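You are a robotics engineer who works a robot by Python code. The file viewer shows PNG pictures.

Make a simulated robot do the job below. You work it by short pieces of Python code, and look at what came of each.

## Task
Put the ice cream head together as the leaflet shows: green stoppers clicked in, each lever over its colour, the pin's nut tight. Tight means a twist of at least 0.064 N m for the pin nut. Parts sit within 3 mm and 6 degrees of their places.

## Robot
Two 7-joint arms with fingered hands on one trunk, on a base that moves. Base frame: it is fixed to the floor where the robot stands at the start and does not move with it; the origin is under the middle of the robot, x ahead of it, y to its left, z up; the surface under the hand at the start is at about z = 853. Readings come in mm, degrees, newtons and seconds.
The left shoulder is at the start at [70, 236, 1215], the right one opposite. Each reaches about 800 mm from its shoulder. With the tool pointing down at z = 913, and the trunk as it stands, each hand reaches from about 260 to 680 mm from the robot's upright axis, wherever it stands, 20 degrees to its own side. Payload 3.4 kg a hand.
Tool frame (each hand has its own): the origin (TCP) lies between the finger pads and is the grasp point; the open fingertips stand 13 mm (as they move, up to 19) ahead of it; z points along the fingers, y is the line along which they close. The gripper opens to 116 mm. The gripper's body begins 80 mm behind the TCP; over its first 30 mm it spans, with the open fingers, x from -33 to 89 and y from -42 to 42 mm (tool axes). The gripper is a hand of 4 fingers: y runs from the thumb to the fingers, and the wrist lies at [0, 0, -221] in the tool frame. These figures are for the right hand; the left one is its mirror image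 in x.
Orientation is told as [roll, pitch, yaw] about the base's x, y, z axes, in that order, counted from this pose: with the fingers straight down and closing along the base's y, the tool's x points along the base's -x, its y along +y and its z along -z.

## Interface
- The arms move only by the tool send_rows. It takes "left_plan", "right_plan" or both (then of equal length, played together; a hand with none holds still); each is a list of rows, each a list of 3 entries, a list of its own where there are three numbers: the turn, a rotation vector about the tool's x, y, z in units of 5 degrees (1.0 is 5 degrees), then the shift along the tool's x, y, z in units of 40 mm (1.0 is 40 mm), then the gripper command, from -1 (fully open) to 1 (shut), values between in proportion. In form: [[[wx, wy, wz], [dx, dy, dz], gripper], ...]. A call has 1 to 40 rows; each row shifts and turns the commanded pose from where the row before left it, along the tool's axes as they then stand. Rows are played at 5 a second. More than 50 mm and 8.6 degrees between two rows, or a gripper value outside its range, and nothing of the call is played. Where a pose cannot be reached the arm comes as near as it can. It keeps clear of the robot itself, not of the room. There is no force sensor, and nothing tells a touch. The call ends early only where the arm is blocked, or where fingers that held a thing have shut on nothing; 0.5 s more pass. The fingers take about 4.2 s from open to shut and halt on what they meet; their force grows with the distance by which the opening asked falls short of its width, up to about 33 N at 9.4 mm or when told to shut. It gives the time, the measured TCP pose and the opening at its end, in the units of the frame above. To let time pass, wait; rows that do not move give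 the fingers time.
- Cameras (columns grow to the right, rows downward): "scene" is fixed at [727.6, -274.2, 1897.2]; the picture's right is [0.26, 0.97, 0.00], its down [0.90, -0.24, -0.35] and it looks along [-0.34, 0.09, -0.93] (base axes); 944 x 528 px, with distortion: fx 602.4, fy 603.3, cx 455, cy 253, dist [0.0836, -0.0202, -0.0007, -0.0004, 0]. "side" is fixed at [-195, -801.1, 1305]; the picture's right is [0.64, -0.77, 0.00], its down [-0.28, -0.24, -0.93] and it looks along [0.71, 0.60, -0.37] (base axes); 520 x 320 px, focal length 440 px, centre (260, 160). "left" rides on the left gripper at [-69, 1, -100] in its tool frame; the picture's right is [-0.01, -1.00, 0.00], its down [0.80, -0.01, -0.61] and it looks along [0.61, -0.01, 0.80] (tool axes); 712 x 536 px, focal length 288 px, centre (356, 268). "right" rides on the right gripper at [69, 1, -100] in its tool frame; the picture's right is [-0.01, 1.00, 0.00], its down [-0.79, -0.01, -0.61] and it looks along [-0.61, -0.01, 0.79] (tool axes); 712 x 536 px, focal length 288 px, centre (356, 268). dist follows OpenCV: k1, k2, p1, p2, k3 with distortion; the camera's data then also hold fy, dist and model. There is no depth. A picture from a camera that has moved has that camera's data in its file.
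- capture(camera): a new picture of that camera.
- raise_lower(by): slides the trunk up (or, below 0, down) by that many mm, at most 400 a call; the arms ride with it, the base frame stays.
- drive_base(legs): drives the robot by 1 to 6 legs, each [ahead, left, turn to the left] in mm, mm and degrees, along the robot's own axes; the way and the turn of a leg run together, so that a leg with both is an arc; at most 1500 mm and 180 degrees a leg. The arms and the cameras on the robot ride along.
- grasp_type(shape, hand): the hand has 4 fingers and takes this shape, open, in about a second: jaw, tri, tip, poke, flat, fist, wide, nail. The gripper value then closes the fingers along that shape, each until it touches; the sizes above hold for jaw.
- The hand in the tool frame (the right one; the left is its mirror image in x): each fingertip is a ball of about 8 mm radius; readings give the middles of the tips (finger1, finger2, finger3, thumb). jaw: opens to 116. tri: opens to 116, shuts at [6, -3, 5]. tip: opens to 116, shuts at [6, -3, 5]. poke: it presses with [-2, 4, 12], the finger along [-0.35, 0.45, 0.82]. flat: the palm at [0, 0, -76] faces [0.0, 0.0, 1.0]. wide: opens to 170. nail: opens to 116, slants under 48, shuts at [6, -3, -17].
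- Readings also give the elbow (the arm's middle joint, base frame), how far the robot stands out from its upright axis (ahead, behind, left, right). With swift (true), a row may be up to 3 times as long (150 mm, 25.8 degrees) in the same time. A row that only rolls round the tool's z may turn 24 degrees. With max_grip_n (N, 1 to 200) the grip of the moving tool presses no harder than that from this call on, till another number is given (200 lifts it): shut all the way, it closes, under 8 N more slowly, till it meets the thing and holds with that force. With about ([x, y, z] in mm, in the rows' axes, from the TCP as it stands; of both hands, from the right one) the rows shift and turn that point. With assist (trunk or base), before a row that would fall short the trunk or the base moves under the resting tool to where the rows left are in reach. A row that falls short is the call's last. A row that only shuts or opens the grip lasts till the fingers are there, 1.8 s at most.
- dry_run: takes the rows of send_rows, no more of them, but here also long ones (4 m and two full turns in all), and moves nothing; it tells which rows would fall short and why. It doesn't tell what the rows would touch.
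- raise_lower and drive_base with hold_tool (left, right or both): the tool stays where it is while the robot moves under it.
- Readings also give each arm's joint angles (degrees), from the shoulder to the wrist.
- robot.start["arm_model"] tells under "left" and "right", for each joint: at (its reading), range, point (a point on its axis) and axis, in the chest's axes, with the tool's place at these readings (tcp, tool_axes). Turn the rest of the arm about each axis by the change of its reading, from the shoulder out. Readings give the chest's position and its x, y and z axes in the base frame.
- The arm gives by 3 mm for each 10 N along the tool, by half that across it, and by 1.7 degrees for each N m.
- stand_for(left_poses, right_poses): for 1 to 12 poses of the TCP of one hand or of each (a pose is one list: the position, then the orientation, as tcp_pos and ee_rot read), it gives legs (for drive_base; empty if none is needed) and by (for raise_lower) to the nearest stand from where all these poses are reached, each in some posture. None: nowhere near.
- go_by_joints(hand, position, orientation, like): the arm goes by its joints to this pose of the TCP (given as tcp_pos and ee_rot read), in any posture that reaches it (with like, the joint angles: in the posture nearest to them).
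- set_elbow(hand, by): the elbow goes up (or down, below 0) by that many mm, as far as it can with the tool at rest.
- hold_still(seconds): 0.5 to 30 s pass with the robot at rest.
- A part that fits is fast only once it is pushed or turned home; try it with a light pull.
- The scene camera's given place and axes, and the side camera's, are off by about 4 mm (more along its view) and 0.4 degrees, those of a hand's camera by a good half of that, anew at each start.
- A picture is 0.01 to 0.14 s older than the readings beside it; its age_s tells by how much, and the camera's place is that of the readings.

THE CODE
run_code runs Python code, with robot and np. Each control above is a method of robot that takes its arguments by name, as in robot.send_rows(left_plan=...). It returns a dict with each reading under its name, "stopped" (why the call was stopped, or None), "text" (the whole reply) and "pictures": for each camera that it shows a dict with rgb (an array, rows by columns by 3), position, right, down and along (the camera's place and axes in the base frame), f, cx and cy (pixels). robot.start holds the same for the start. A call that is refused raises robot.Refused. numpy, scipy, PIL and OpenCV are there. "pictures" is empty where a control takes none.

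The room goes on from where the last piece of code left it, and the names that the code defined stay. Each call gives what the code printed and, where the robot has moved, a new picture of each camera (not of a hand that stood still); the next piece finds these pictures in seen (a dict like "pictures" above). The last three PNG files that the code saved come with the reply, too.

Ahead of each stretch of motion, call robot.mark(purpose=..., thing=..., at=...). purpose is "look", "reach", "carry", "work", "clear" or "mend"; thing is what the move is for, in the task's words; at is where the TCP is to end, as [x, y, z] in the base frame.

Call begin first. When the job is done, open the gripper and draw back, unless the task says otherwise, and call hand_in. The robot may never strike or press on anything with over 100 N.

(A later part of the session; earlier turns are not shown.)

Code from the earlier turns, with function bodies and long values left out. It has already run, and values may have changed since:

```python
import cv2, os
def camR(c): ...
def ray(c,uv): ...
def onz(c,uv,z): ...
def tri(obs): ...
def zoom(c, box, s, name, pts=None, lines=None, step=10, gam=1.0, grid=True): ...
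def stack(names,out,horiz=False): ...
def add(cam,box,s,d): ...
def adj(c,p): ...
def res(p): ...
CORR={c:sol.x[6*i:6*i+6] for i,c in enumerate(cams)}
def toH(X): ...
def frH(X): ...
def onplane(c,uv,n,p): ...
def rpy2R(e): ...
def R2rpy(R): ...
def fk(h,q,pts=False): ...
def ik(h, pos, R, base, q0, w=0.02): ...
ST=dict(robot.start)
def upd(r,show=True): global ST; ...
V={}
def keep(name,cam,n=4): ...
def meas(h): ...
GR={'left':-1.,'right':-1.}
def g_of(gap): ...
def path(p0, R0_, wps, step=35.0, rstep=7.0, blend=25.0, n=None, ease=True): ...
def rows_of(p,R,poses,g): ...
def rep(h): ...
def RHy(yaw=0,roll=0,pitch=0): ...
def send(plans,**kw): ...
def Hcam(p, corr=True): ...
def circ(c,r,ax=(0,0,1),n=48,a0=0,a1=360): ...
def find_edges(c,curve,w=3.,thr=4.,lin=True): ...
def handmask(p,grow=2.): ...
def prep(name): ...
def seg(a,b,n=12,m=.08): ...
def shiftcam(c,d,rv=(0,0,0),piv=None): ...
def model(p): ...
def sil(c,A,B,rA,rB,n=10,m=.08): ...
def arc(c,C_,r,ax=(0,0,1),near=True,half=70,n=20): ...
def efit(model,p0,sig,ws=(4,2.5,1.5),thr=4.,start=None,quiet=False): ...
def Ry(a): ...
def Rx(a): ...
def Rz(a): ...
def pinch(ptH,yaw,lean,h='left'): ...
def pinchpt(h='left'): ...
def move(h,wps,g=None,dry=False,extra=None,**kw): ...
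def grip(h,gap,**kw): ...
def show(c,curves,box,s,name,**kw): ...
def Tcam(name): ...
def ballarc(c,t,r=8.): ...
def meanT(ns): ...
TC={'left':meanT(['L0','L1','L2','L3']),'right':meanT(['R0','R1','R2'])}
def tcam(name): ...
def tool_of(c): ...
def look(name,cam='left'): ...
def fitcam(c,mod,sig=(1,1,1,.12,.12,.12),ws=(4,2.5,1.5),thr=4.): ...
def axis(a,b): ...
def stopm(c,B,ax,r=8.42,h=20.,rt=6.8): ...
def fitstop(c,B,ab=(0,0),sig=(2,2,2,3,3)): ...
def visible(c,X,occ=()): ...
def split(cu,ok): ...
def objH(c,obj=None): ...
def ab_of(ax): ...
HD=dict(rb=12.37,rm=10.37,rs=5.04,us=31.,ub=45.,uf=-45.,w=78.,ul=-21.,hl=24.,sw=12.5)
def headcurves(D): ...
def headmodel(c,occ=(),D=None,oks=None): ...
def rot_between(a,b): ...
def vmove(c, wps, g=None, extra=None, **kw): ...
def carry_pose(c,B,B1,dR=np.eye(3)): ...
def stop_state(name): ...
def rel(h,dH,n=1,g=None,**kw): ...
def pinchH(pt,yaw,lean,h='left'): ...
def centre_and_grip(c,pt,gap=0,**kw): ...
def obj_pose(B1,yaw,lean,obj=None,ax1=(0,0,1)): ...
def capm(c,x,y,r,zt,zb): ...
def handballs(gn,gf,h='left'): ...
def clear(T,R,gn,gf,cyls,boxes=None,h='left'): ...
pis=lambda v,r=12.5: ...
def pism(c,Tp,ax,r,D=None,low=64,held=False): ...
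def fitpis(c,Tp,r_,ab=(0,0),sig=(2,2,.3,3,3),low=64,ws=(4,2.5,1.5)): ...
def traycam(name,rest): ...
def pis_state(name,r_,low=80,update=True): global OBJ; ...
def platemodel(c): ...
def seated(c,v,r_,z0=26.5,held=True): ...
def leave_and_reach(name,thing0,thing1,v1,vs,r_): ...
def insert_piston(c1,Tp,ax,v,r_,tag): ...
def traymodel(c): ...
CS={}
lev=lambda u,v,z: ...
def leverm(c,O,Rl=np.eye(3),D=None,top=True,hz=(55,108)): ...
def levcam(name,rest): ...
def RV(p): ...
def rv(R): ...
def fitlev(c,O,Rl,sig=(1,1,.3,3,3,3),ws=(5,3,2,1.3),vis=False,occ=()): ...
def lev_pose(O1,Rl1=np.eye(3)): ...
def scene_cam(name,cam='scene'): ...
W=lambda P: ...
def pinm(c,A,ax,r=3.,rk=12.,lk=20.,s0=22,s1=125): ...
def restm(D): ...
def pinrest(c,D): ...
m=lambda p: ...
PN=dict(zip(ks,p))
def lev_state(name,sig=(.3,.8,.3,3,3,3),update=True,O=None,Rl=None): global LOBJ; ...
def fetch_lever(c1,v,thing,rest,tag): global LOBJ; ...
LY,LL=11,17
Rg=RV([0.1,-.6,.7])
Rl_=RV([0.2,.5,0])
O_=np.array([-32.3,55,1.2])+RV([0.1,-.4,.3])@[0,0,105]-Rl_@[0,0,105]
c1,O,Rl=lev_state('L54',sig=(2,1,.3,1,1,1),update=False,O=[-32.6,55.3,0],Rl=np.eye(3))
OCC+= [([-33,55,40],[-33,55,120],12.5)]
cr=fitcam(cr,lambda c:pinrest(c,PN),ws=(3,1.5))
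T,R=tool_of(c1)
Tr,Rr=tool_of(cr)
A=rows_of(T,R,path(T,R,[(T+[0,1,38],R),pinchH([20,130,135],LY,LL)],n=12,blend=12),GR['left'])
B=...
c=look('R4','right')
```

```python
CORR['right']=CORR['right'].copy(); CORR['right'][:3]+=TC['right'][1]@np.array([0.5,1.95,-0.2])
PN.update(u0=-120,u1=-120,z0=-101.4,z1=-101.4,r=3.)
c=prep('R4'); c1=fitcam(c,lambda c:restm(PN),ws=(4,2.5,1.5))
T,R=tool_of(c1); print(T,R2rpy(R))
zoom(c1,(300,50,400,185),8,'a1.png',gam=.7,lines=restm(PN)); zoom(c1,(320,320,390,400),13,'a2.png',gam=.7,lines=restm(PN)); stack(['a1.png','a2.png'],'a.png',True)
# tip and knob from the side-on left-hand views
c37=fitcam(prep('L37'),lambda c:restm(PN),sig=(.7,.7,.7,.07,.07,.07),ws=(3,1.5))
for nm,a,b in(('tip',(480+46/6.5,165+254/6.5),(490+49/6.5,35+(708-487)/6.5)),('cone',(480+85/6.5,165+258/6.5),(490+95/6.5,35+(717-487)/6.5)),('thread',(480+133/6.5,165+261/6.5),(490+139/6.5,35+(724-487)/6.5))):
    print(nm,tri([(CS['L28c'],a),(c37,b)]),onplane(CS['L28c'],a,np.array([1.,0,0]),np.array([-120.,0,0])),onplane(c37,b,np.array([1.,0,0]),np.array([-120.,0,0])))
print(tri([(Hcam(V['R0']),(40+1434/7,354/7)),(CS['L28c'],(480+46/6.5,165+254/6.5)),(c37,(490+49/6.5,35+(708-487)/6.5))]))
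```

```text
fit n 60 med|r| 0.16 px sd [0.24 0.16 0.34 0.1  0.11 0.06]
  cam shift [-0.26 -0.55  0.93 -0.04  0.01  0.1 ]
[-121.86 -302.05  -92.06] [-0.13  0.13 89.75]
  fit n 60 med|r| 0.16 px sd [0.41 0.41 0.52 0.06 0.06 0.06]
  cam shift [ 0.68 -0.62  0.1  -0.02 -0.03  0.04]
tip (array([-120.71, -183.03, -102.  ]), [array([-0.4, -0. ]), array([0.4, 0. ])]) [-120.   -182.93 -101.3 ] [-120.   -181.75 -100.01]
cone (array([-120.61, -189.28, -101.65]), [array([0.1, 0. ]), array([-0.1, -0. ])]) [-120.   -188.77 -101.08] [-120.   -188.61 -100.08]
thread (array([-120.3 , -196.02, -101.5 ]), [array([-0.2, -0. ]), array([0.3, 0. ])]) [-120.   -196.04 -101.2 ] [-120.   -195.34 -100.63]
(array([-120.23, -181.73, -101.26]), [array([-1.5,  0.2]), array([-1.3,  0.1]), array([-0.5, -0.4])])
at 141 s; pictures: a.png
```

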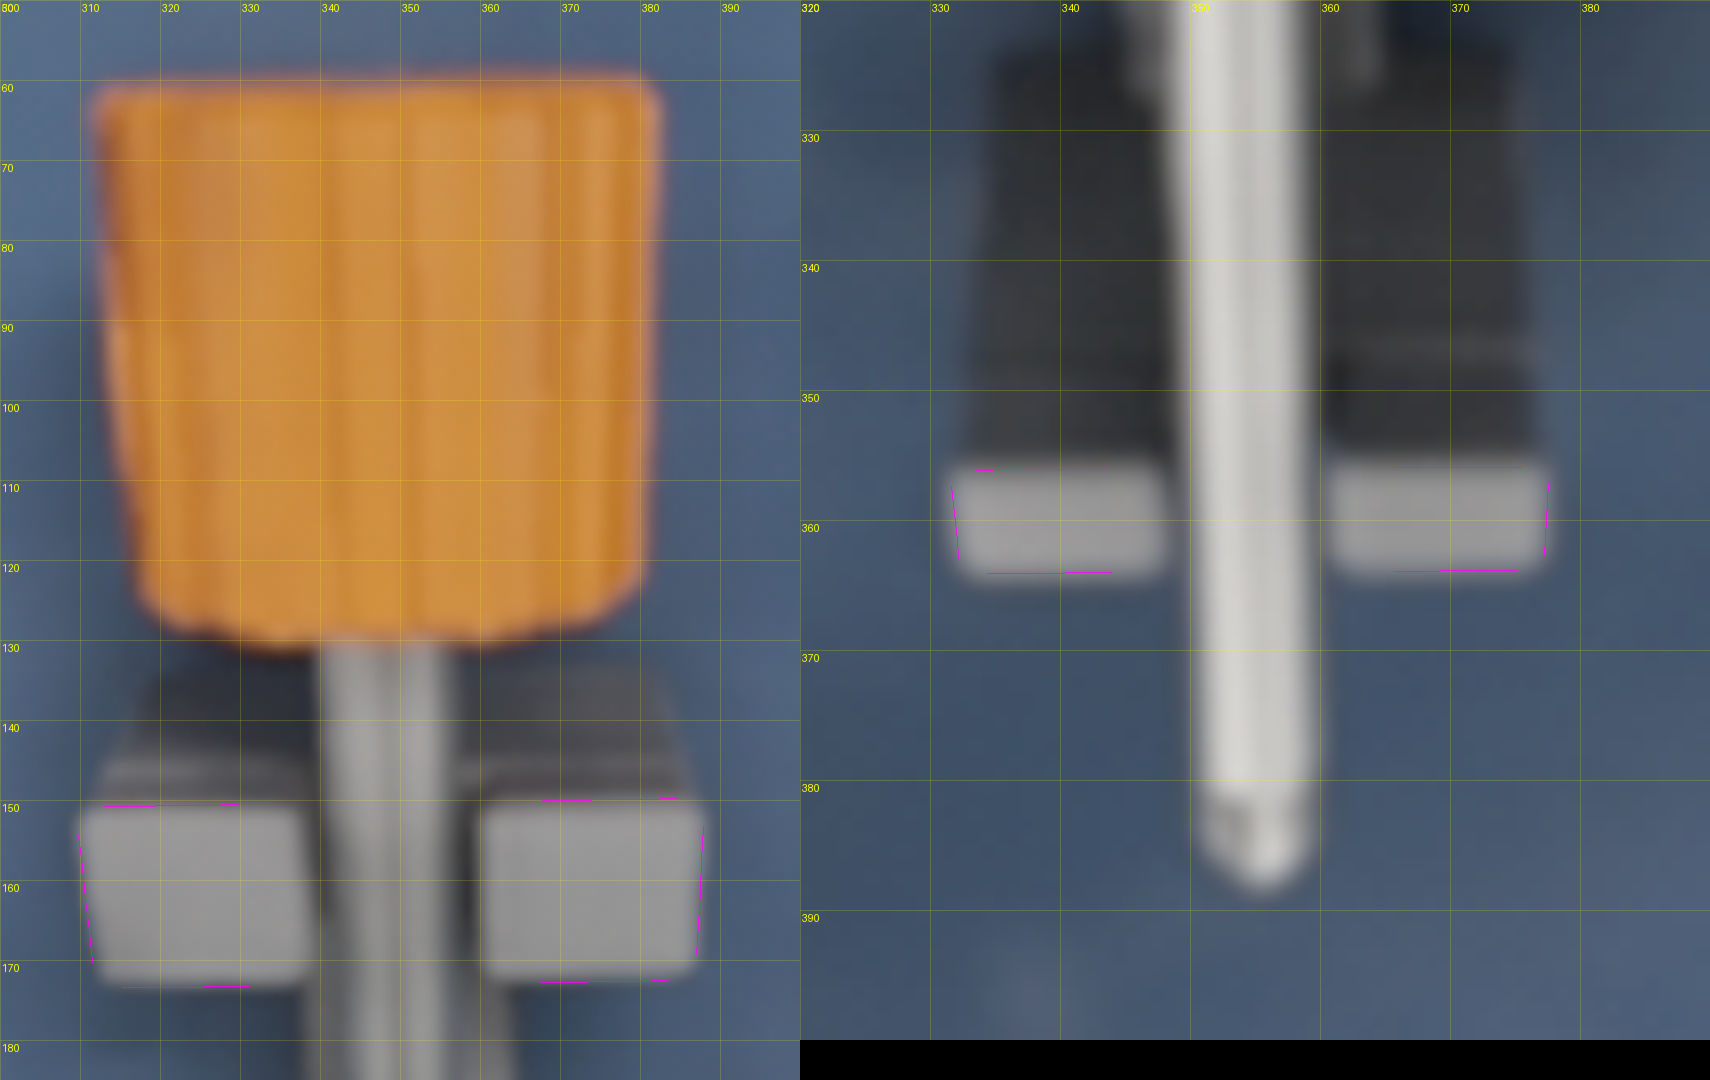

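```python
c4=c1
d=R.T@(np.array([-120,-302,-97.0])-T)
r=send({'right':[[[0,0,0],(d/80).tolist(),g_of(20)],[[0,0,0],(d/80).tolist(),g_of(18)],[[0,0,0],[0,0,0],1.0]]},max_grip_n=20)
c=look('R5','right'); c1=fitcam(c,lambda c:restm(PN),ws=(4,2.5,1.5)); T,R=tool_of(c1); print(T,R2rpy(R))
zoom(c1,(270,40,440,410),3.5,'a.png',gam=.7,grid=False)
```

```text
right t 143.1 H [-118.16 -301.72  -96.09] rpyH [-0.3  0.  89.7] gap 2.7 tips [[19.0, 8.7, 4.9], [-18.7, 8.2, 4.0], [-19.0, -8.4, 4.5], [19.0, -7.6, 3.3]] q [-15.5, 77.1, -3.6, 130.5, -112.4, 83.6, 40.4] chest [-1.3, -62.3, 1215.0]
  fit n 60 med|r| 0.13 px sd [0.23 0.14 0.33 0.1  0.11 0.06]
  cam shift [-0.57 -0.03  0.6  -0.05  0.01  0.13]
[-120.45 -302.2   -96.87] [-0.18  0.11 89.72]
at 143 s; pictures: scene, right, side, a.png
```

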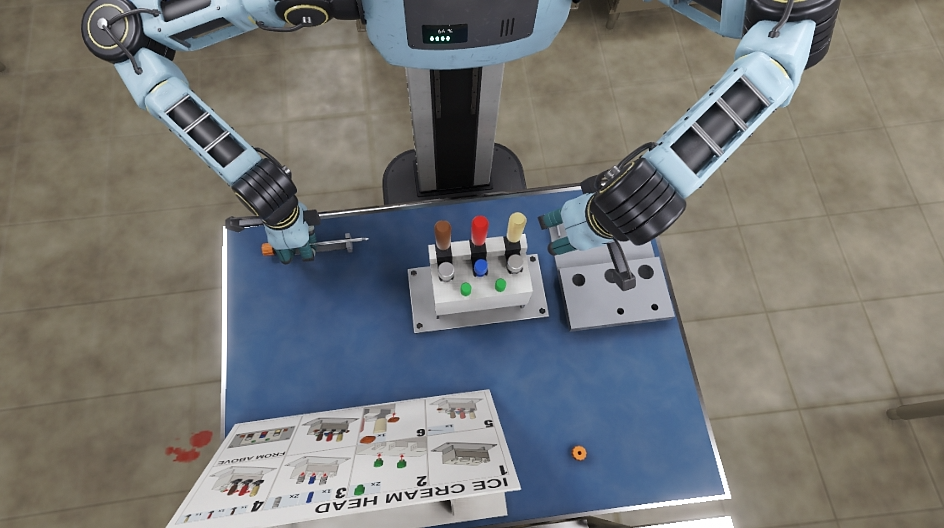

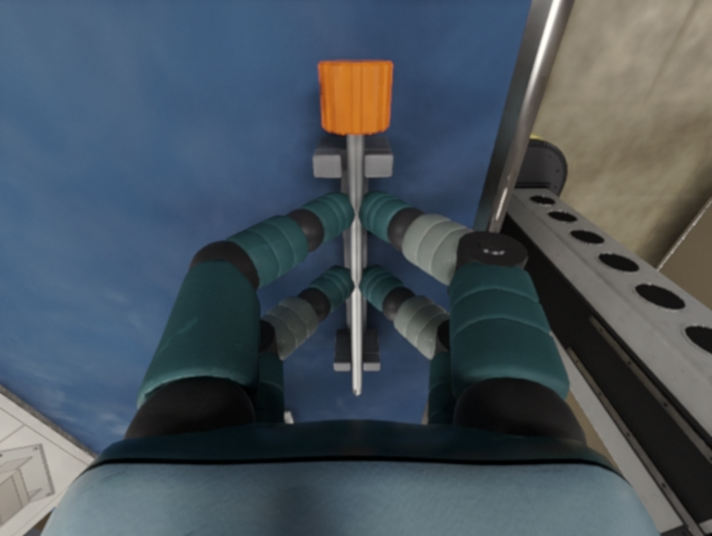

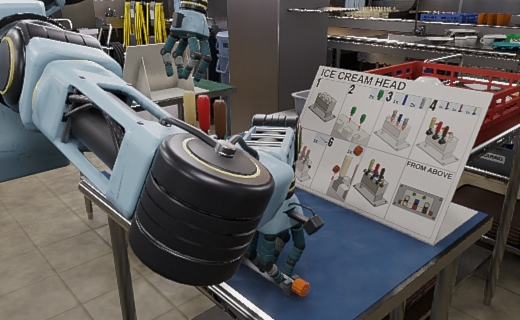

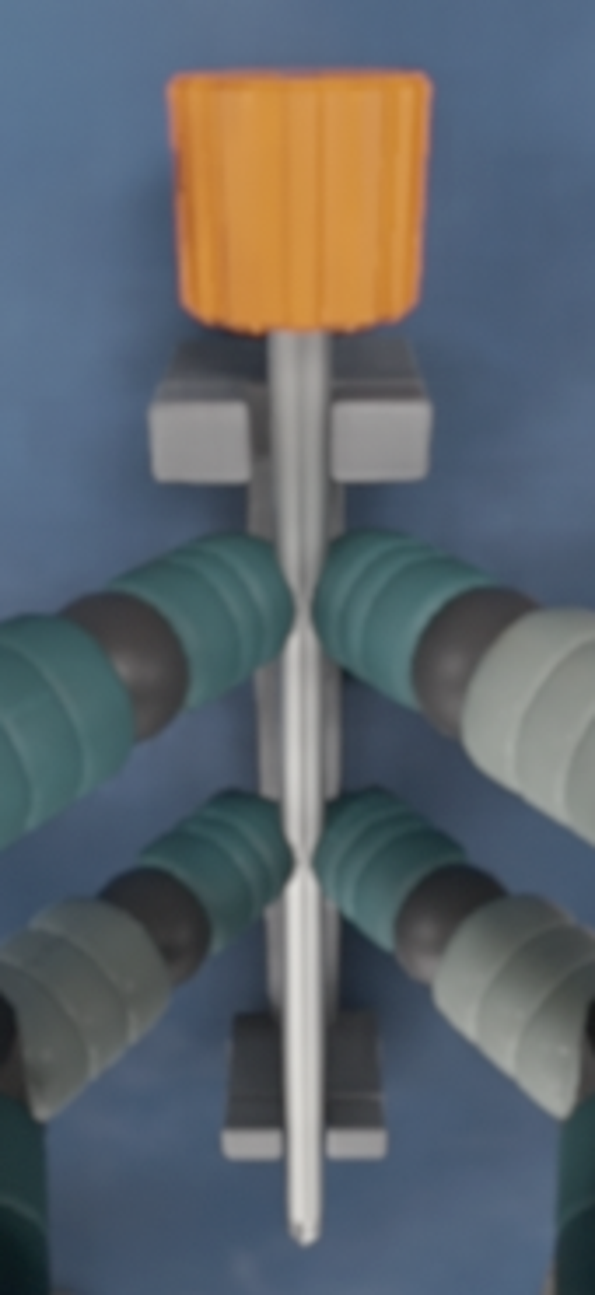

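```python
c5=c1
robot.mark(purpose='carry',thing='pin',at=frH([-33,-208,18]).tolist())
r=rel('right',[0,0,18],3)
c=look('R6','right'); c1=fitcam(c,lambda c:restm(PN),ws=(4,2.5,1.5)); T,R=tool_of(c1); print(T,R2rpy(R))
def track(a,b,box):
    A=cv2.cvtColor(V[a]['rgb'],cv2.COLOR_RGB2GRAY).astype(np.float32); B=cv2.cvtColor(V[b]['rgb'],cv2.COLOR_RGB2GRAY).astype(np.float32)
    x0,y0,x1,y1=box; m=10; up=lambda I:cv2.resize(I,None,fx=8,fy=8,interpolation=cv2.INTER_CUBIC)
    s=cv2.matchTemplate(up(B[y0-m:y1+m,x0-m:x1+m]),up(A[y0:y1,x0:x1]),cv2.TM_CCOEFF_NORMED); _,mx,_,l=cv2.minMaxLoc(s); return np.array(l)/8-m,round(mx,2)
t1=track('R5','R6',(348,380,368,402)); t2=track('R5','R6',(312,52,400,128)); print(t1,t2)
zoom(c1,(270,40,440,410),3.5,'a.png',gam=.7,grid=False)
assert np.abs(t1[0]).max()<5 and np.abs(t2[0]).max()<4 and ST['right_finger_gap']>1
r=vmove(c1,[(np.array([-75,-262,5.]),rpy2R([0,0,90])),(np.array([-33,-222,18.]),rpy2R([0,0,90])),(np.array([-33,-209,18.]),rpy2R([0,0,90]))],step=25,blend=20)
c=look('R7','right'); cl=look('L55'); print(track('R6','R7',(312,52,400,128)))
zoom(c,(250,300,460,430),7,'a.png',gam=.8,lines=headcurves(HD)+[circ([-33,-78,13.5],3.5,(0,1,0))])
zoom(cl,(530,150,712,270),7,'b.png',gam=.8)
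```

```text
right t 144.3 H [-119.6  -301.52  -77.99] rpyH [-0.3  0.  89.7] gap 2.7 tips [[19.0, 8.7, 4.9], [-18.7, 8.2, 4.0], [-19.0, -8.4, 4.5], [19.0, -7.6, 3.3]] q [-17.3, 79.0, 1.2, 131.9, -109.0, 84.9, 41.0] chest [-1.3, -62.4, 1215.0]
  fit n 60 med|r| 0.11 px sd [0.27 0.2  0.35 0.1  0.11 0.06]
  cam shift [-0.55  1.67 -0.66 -0.04  0.02  0.05]
[-119.97 -301.98  -78.53] [-0.12  0.03 89.79]
(array([-0.25,  0.38]), 0.99) (array([ 0.  , -0.25]), 0.99)
right t 146.7 H [ -34.77 -208.24   19.21] rpyH [-0.1  0.1 90.1] gap 2.6 tips [[19.0, 8.7, 4.9], [-18.7, 8.2, 4.0], [-19.0, -8.4, 4.5], [19.0, -7.6, 3.3]] q [52.1, 55.3, -45.7, 119.2, -103.4, 109.6, 53.0] chest [-0.5, -60.2, 1214.2]
(array([-0.75, -0.75]), 0.9)
at 147 s; pictures: scene, right, side, a.png, b.png
```

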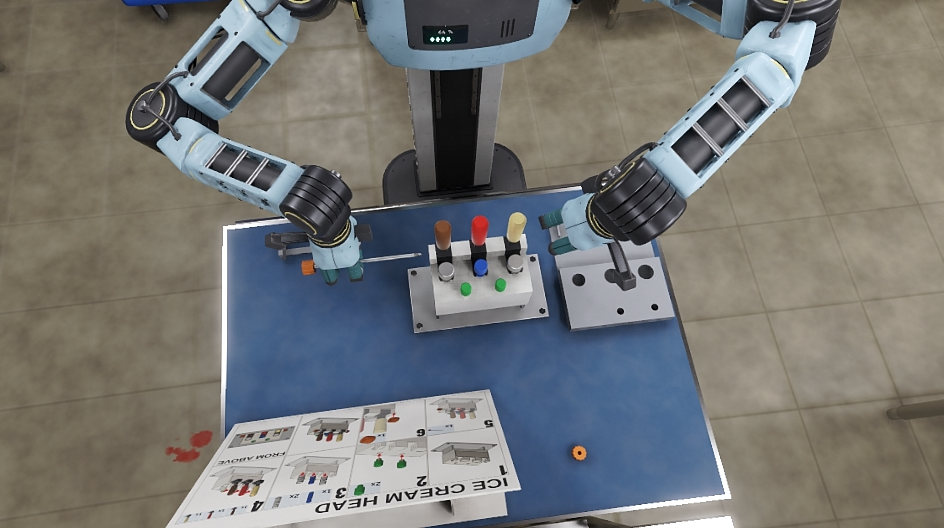

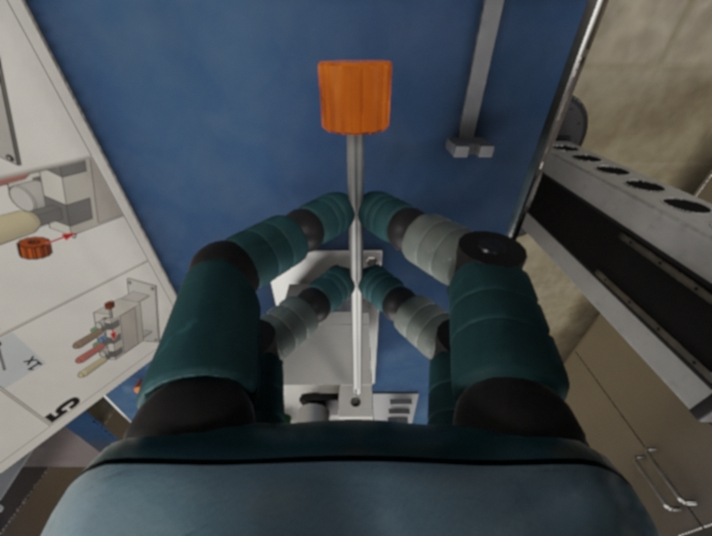

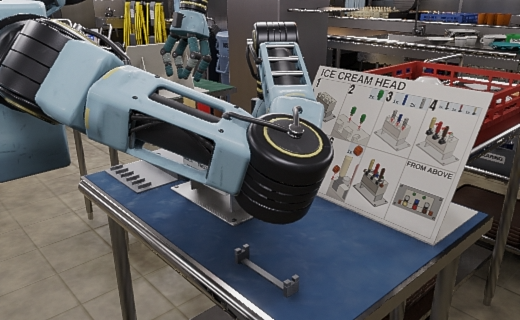

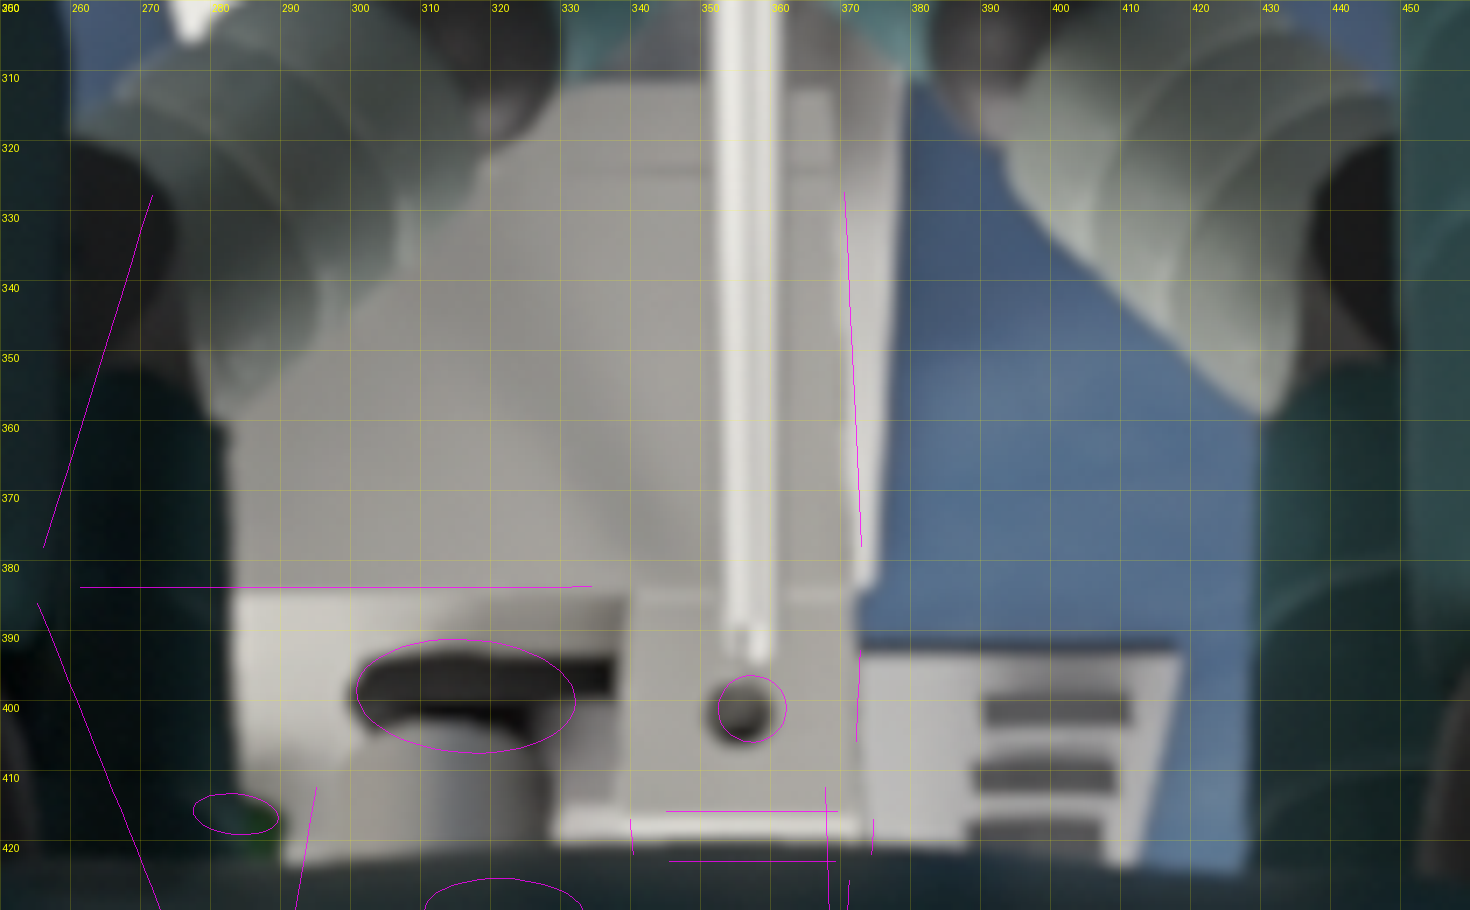

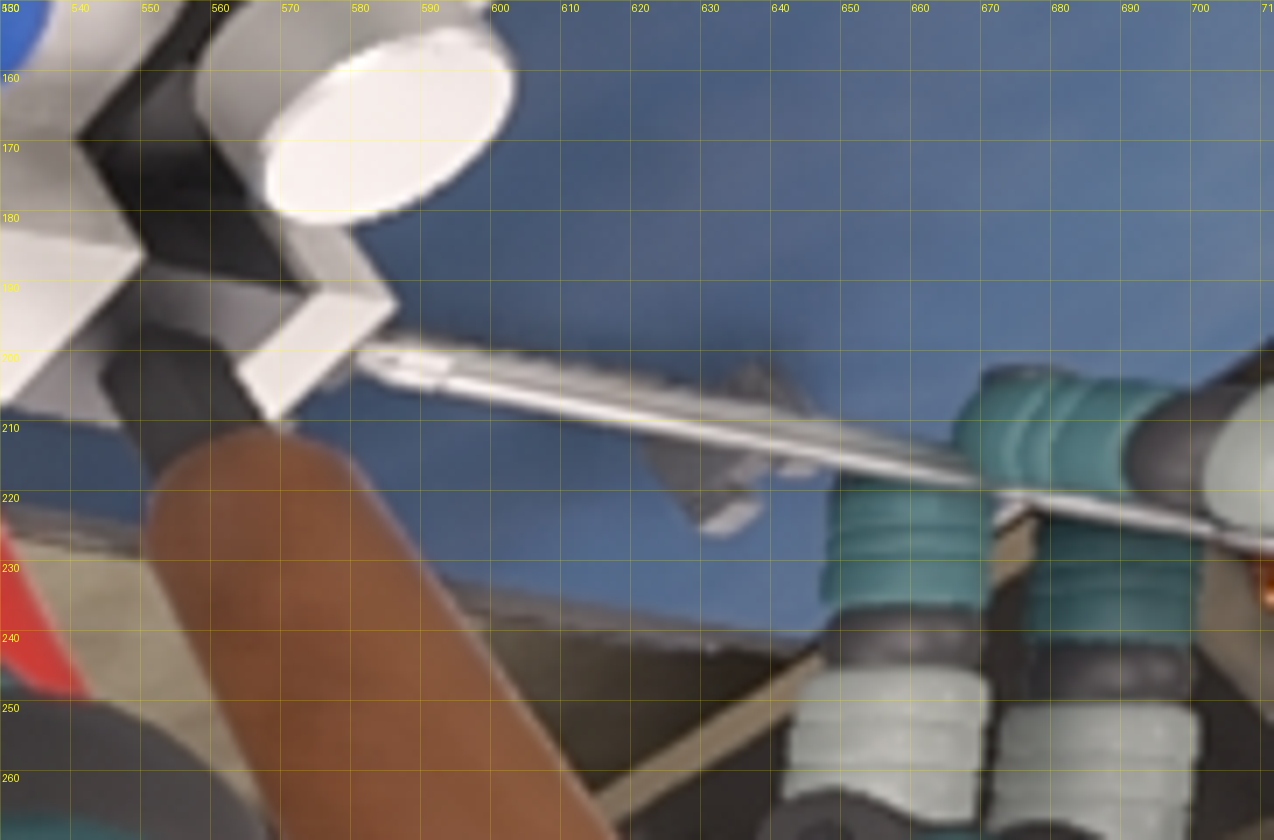

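```python
def rightface(c,zh=13.6,rh=3.5):
    return [circ([-33,-78,zh],rh,(0,1,0),24),seg([-19,-78,0],[18,-78,0],14),seg([-45,-78,-55],[-45,-78,-5],14),seg([-45,-78,2],[-45,-78,24],8),seg([-45,-78,24],[-21,-78,24],8),seg([-21,-78,2],[-21,-78,22],8),seg([-45,-67.5,24],[-21,-67.5,24],8),seg([-60,-119.5,-120.8],[-60,119.5,-120.8],14),seg([-60,-119.5,-120.8],[60,-119.5,-120.8],24)]+restm(PN)
c['mask'][415:421,335:375]=False
m=lambda p:[(shiftcam(c,p[:3],p[3:6]),x) for x in rightface(c,p[6],p[7])]
p=efit(m,[0]*6+[13.6,3.5],[1,1,1,.1,.1,.1,.5,.5],ws=(2.5,1.5,1.2),thr=2); print(p)
c1=shiftcam(c,p[:3],p[3:6]); ZH=p[6]; T,R=tool_of(c1); print('tool',T,R2rpy(R))
def colc(name,rows,c0,hw,ch=None):
    im=V[name]['rgb'].astype(float); g=im.mean(2) if ch is None else im[...,0]-im[...,2]
    pr=g[rows[0]:rows[1]].mean(0); d=np.diff(pr); x=np.arange(len(d))+1.
    def edge(a,b,s):
        w=np.clip(s*d[a:b],0,None); k=np.argmax(w); sl=slice(max(k-2,0),k+3); return (x[a:b][sl]*w[sl]).sum()/w[sl].sum()
    l=edge(int(c0-hw-4),int(c0-hw+4),1); r_=edge(int(c0+hw-4),int(c0+hw+4),-1); return (l+r_)/2,r_-l
def rowe(name,cols,r0,s,ch=None):
    im=V[name]['rgb'].astype(float); g=im.mean(2) if ch is None else im[...,0]-im[...,2]
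    pr=g[:,cols[0]:cols[1]].mean(1); d=np.diff(pr); x=np.arange(len(d))+1.; a,b=int(r0-3),int(r0+4)
    w=np.clip(s*d[a:b],0,None); k=np.argmax(w); sl=slice(max(k-2,0),k+3); return (x[a:b][sl]*w[sl]).sum()/w[sl].sum()
for n,cc,ct,rt,ck in(('R4',c4,355,388,348),('R5',c5,357,395,356),('R6',None,357,395,356),('R7',c1,357,395,356)):
    a=colc(n,(rt-16,rt-9),ct,4.3); k=colc(n,(85,105),ck,34,1); ra=rowe(n,(ct-1,ct+3),rt,-1); k0=rowe(n,(ck-15,ck+15),60,1,1); k1=rowe(n,(ck-25,ck+25),130 if n=='R4' else 134,-1,1)
    print(n,np.round(a,2),np.round(k,2),round(ra,2),round(k0,2),round(k1,2))
    if cc is not None:
        vk=onz(cc,(k[0],k0),tool_of(cc)[0][2]+(-101.2+11-tool_of(c4 if n=='R4' else c5)[0][2]))[1]
        if n=='R4': LT=-182.5-vk
        tip=onplane(cc,(a[0],ra),np.array([0,1.,0]),np.array([0,vk+LT,0])); kn=onplane(cc,(k[0],95),np.array([0,0,1.]),np.array([0,0,tip[2]]))
        print('    tip',tip,'knob',kn,'end v',vk)
cl1=fitcam(cl,headmodel,ws=(4,2,1.5))
show(cl1,[np.array([[-33,-78,ZH],[-33,-240,ZH]])]+sil(cl1,[-33,-90,ZH],[-33,-240,ZH],3,3),(530,150,712,270),7,'b.png',gam=.8)
```

```text
fit n 121 med|r| 0.16 px sd [0.29 0.35 0.28 0.09 0.06 0.06 0.19 0.1 ]
[-0.98 -0.53 -0.11 -0.03  0.02  0.08 13.51  3.36]
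tool [ -34.15 -209.68   19.56] [-0.12  0.17 90.12]
R4 [355.14   8.04] [347.49  67.32] 387.62 60.15 129.86
    tip [-119.66 -182.5  -101.93] knob [-119.98 -360.17 -101.93] end v -369.8206622668559
R5 [357.04   8.22] [355.78  70.57] 395.12 61.77 134.02
    tip [-119.52 -182.38 -101.32] knob [-121.38 -360.87 -101.32] end v -369.7051051190257
R6 [356.87   8.06] [355.97  70.18] 395.03 60.29 134.03
R7 [357.21   6.94] [355.6   70.46] 395.1 60.3 133.79
    tip [-34.17 -90.18  15.16] knob [ -34.63 -268.36   15.16] end v -277.501734568134
  fit n 118 med|r| 0.11 px sd [0.37 0.33 0.37 0.08 0.08 0.05]
  cam shift [ 0.86 -0.02  0.8  -0.07 -0.05  0.04]
at 147 s; pictures: b.png
```

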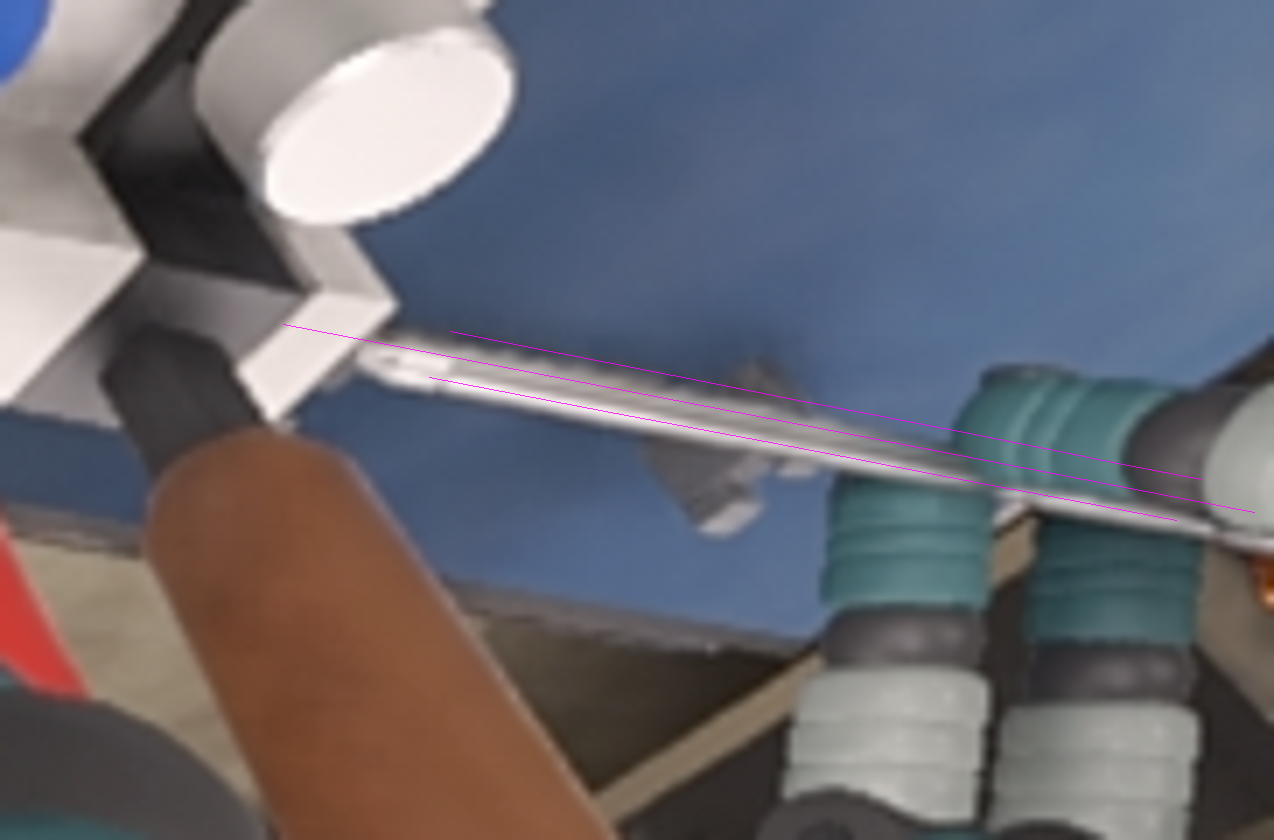

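```python
PTIP=(np.array([-34.3,-90.2,15.5])-T)@R; Rp=R.copy()
def pin_pose(tip,Rg=None):
    Rg=Rp if Rg is None else Rg; return np.array(tip,float)-Rg@PTIP,Rg
def pin_state(name,lname):
    c=look(name,'right'); T,R=tool_of(c); tip=T+R@PTIP
    def mod(c):
        o=[]
        for x in rightface(c,13.5,3.36)[1:]+[seg([60,-119.5,-120.8],[60,0,-120.8],14),seg([45,-78,-60],[45,-78,0],12)]: o+=split(x,visible(c,x,[(tip-[0,170,0],tip,3.2),(tip-[0,188,0],tip-[0,167,0],12)]))
        return o
    c1=fitcam(c,mod,sig=(1,1,1,.1,.1,.1),ws=(3,2,1.3),thr=2); T,R=tool_of(c1); print('  tool',T,R2rpy(R),'tip',T+R@PTIP)
    k=colc(name,(85,105),356,34,1); print('  knob px',np.round(k,2),round(rowe(name,(341,371),60,1,1),2),round(rowe(name,(331,381),134,-1,1),2))
    cl=look(lname); cl1=fitcam(cl,headmodel,ws=(4,2,1.5))
    show(cl1,sil(cl1,[-33,-90,13.5],[-33,-240,13.5],3,3)+[np.array([[-21,-78,24.5],[-21,78,24.5]])],(390,90,712,270),4.5,'b.png',gam=.7)
    zoom(c1,(270,300,450,430),5,'a.png',gam=.8,grid=False)
    return c1,cl1
robot.mark(purpose='work',thing='pin',at=frH([-33,-112,18]).tolist())
r=vmove(c1,[pin_pose([-33.1,-84,13.6]),pin_pose([-33.1,-72,13.6])],step=5,blend=1)
c1,cl1=pin_state('R8','L56')
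```

```text
right t 148.2 H [ -33.34 -189.98   16.71] rpyH [-0.2  0.1 90.2] gap 2.6 tips [[19.0, 8.7, 4.9], [-18.7, 8.2, 4.0], [-19.0, -8.4, 4.5], [19.0, -7.6, 3.3]] q [61.9, 55.9, -57.8, 118.9, -100.1, 104.4, 56.9] chest [-1.7, -61.1, 1214.6]
  fit n 101 med|r| 0.17 px sd [0.3  0.36 0.23 0.09 0.07 0.06]
  cam shift [-0.41 -1.4   0.64 -0.04  0.02  0.08]
  tool [ -33.16 -190.88   17.22] [-0.08  0.16 90.16] tip [-33.4  -71.4   13.17]
  knob px [355.61  70.47] 60.27 133.81
  fit n 118 med|r| 0.12 px sd [0.37 0.32 0.37 0.08 0.09 0.05]
  cam shift [ 0.9  -0.06  0.84 -0.06 -0.04  0.03]
at 148 s; pictures: scene, right, side, b.png, a.png
```

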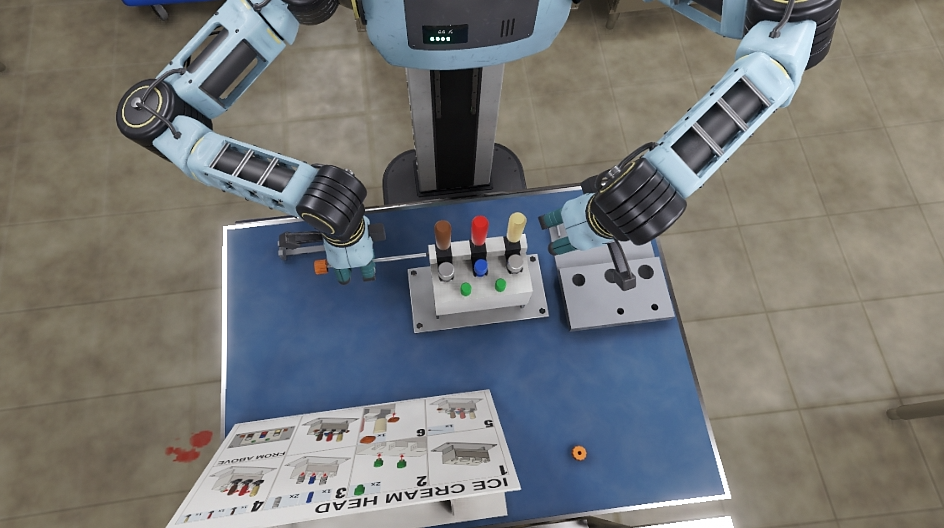

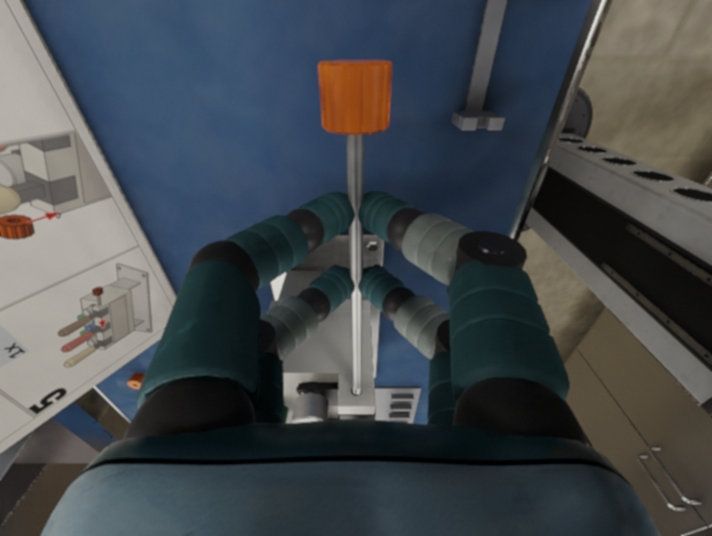

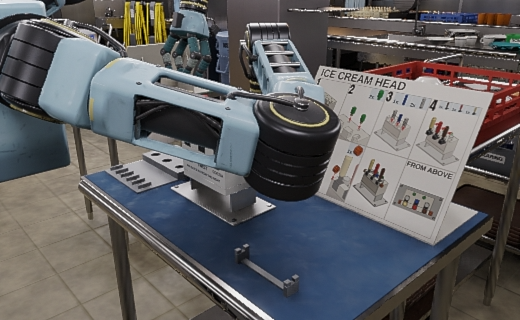

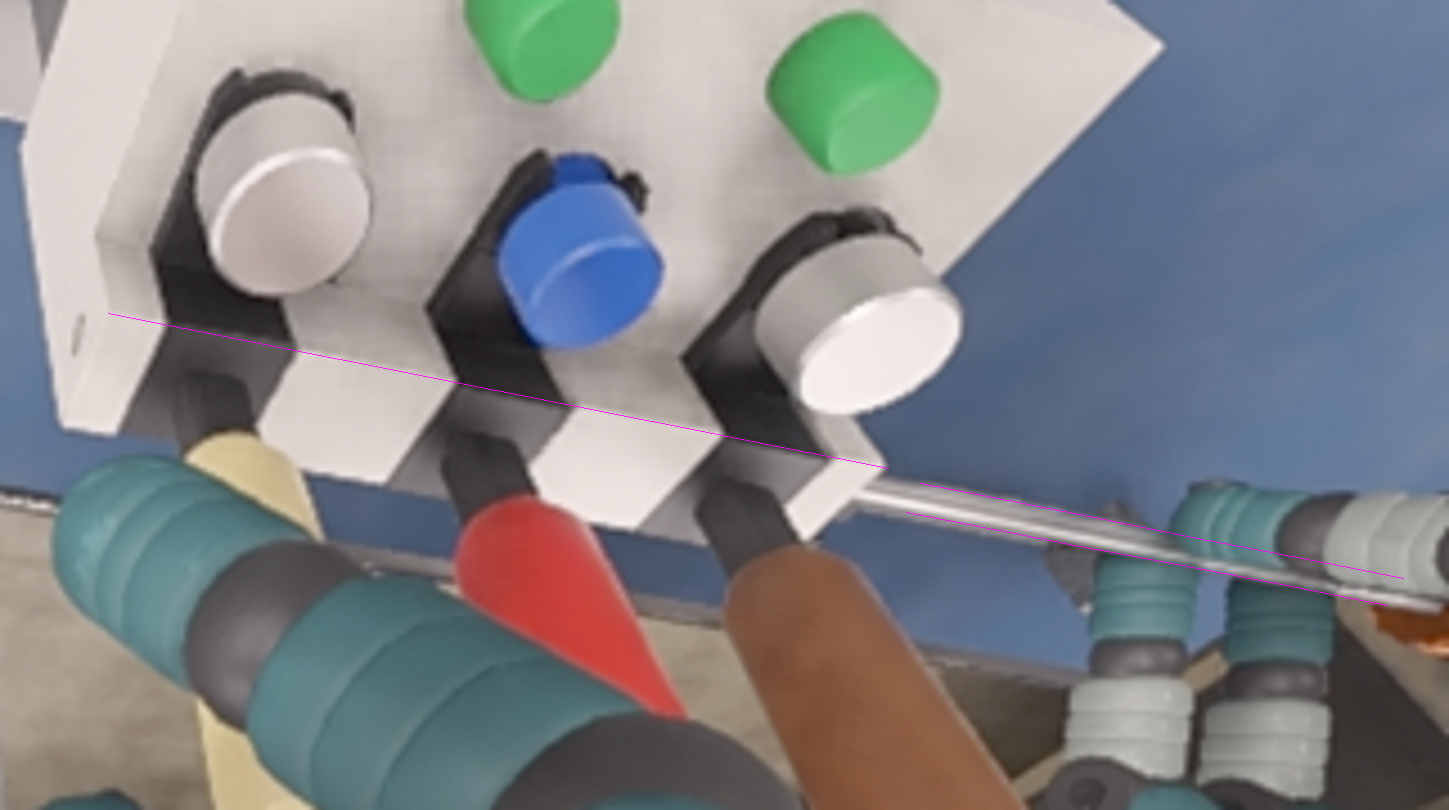

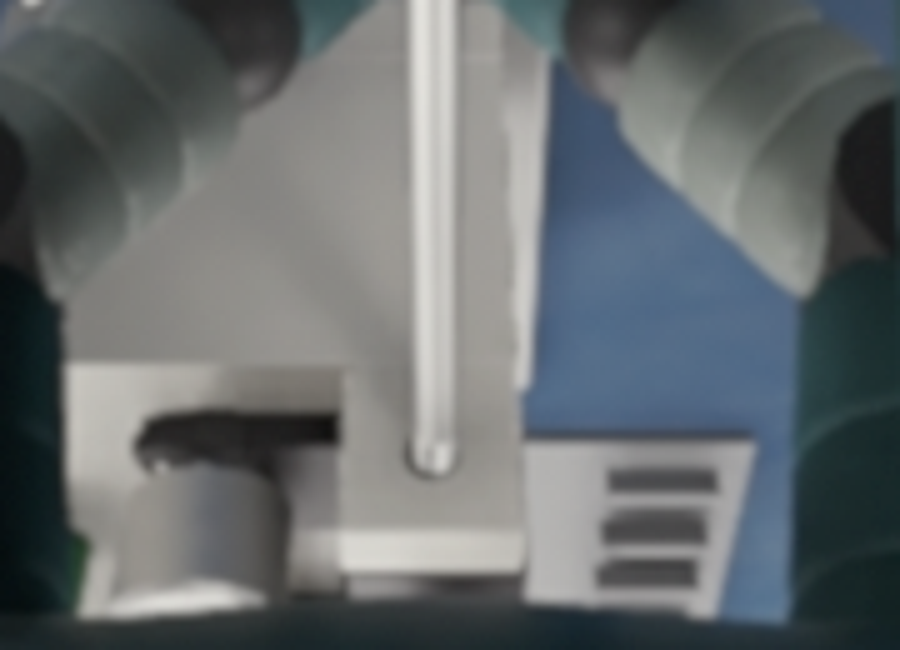

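```python
r=vmove(c1,[pin_pose([-33.1,-68,13.5]),pin_pose([-33.1,-56,13.5])],step=6,blend=1)
c1,cl1=pin_state('R9','L57'); T,R=tool_of(c1)
assert (T+R@PTIP)[1]>-58 and abs(rowe('R9',(331,381),134,-1,1)-133.8)<1.5
r=vmove(c1,[pin_pose([-33.1,-3,13.5])],step=9)
c1,cl1=pin_state('R10','L58')
```

```text
right t 149.4 H [ -33.9  -174.11   16.41] rpyH [ 0.   0.1 90.2] gap 2.6 tips [[19.0, 8.7, 4.9], [-18.7, 8.2, 4.0], [-19.0, -8.4, 4.5], [19.0, -7.6, 3.3]] q [62.4, 53.1, -58.5, 118.6, -100.7, 105.1, 59.2] chest [-1.5, -60.9, 1214.6]
  fit n 89 med|r| 0.25 px sd [0.29 0.36 0.22 0.09 0.07 0.05]
  cam shift [-1.05 -0.06  0.03 -0.04  0.04 -0.  ]
  tool [ -33.13 -175.47   16.96] [-0.07  0.19 90.16] tip [-33.37 -55.99  12.85]
  knob px [355.59  70.37] 60.28 133.76
  fit n 115 med|r| 0.11 px sd [0.37 0.33 0.37 0.08 0.09 0.05]
  cam shift [ 0.92 -0.08  0.81 -0.08 -0.06  0.03]
right t 151.3 H [ -32.28 -121.1    18.61] rpyH [ 0.   0.1 90.2] gap 2.3 tips [[19.0, 8.7, 4.9], [-18.7, 8.2, 4.0], [-19.0, -8.4, 4.5], [18.7, -8.6, 4.4]] q [71.2, 45.1, -68.6, 116.2, -98.9, 102.7, 67.3] chest [-1.4, -60.8, 1214.6]
  fit n 49 med|r| 0.23 px sd [0.29 0.43 0.3  0.09 0.07 0.09]
  cam shift [-2.17  0.13 -0.31 -0.   -0.01  0.01]
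  tool [ -33.13 -122.4    18.51] [-0.08  0.21 90.01] tip [-33.06  -2.92  14.37]
  knob px [354.14  69.32] 61.04 133.88
  fit n 120 med|r| 0.09 px sd [0.36 0.33 0.37 0.08 0.08 0.05]
  cam shift [ 0.85 -0.05  0.75 -0.09 -0.05  0.04]
at 151 s; pictures: scene, right, side, b.png, a.png
```

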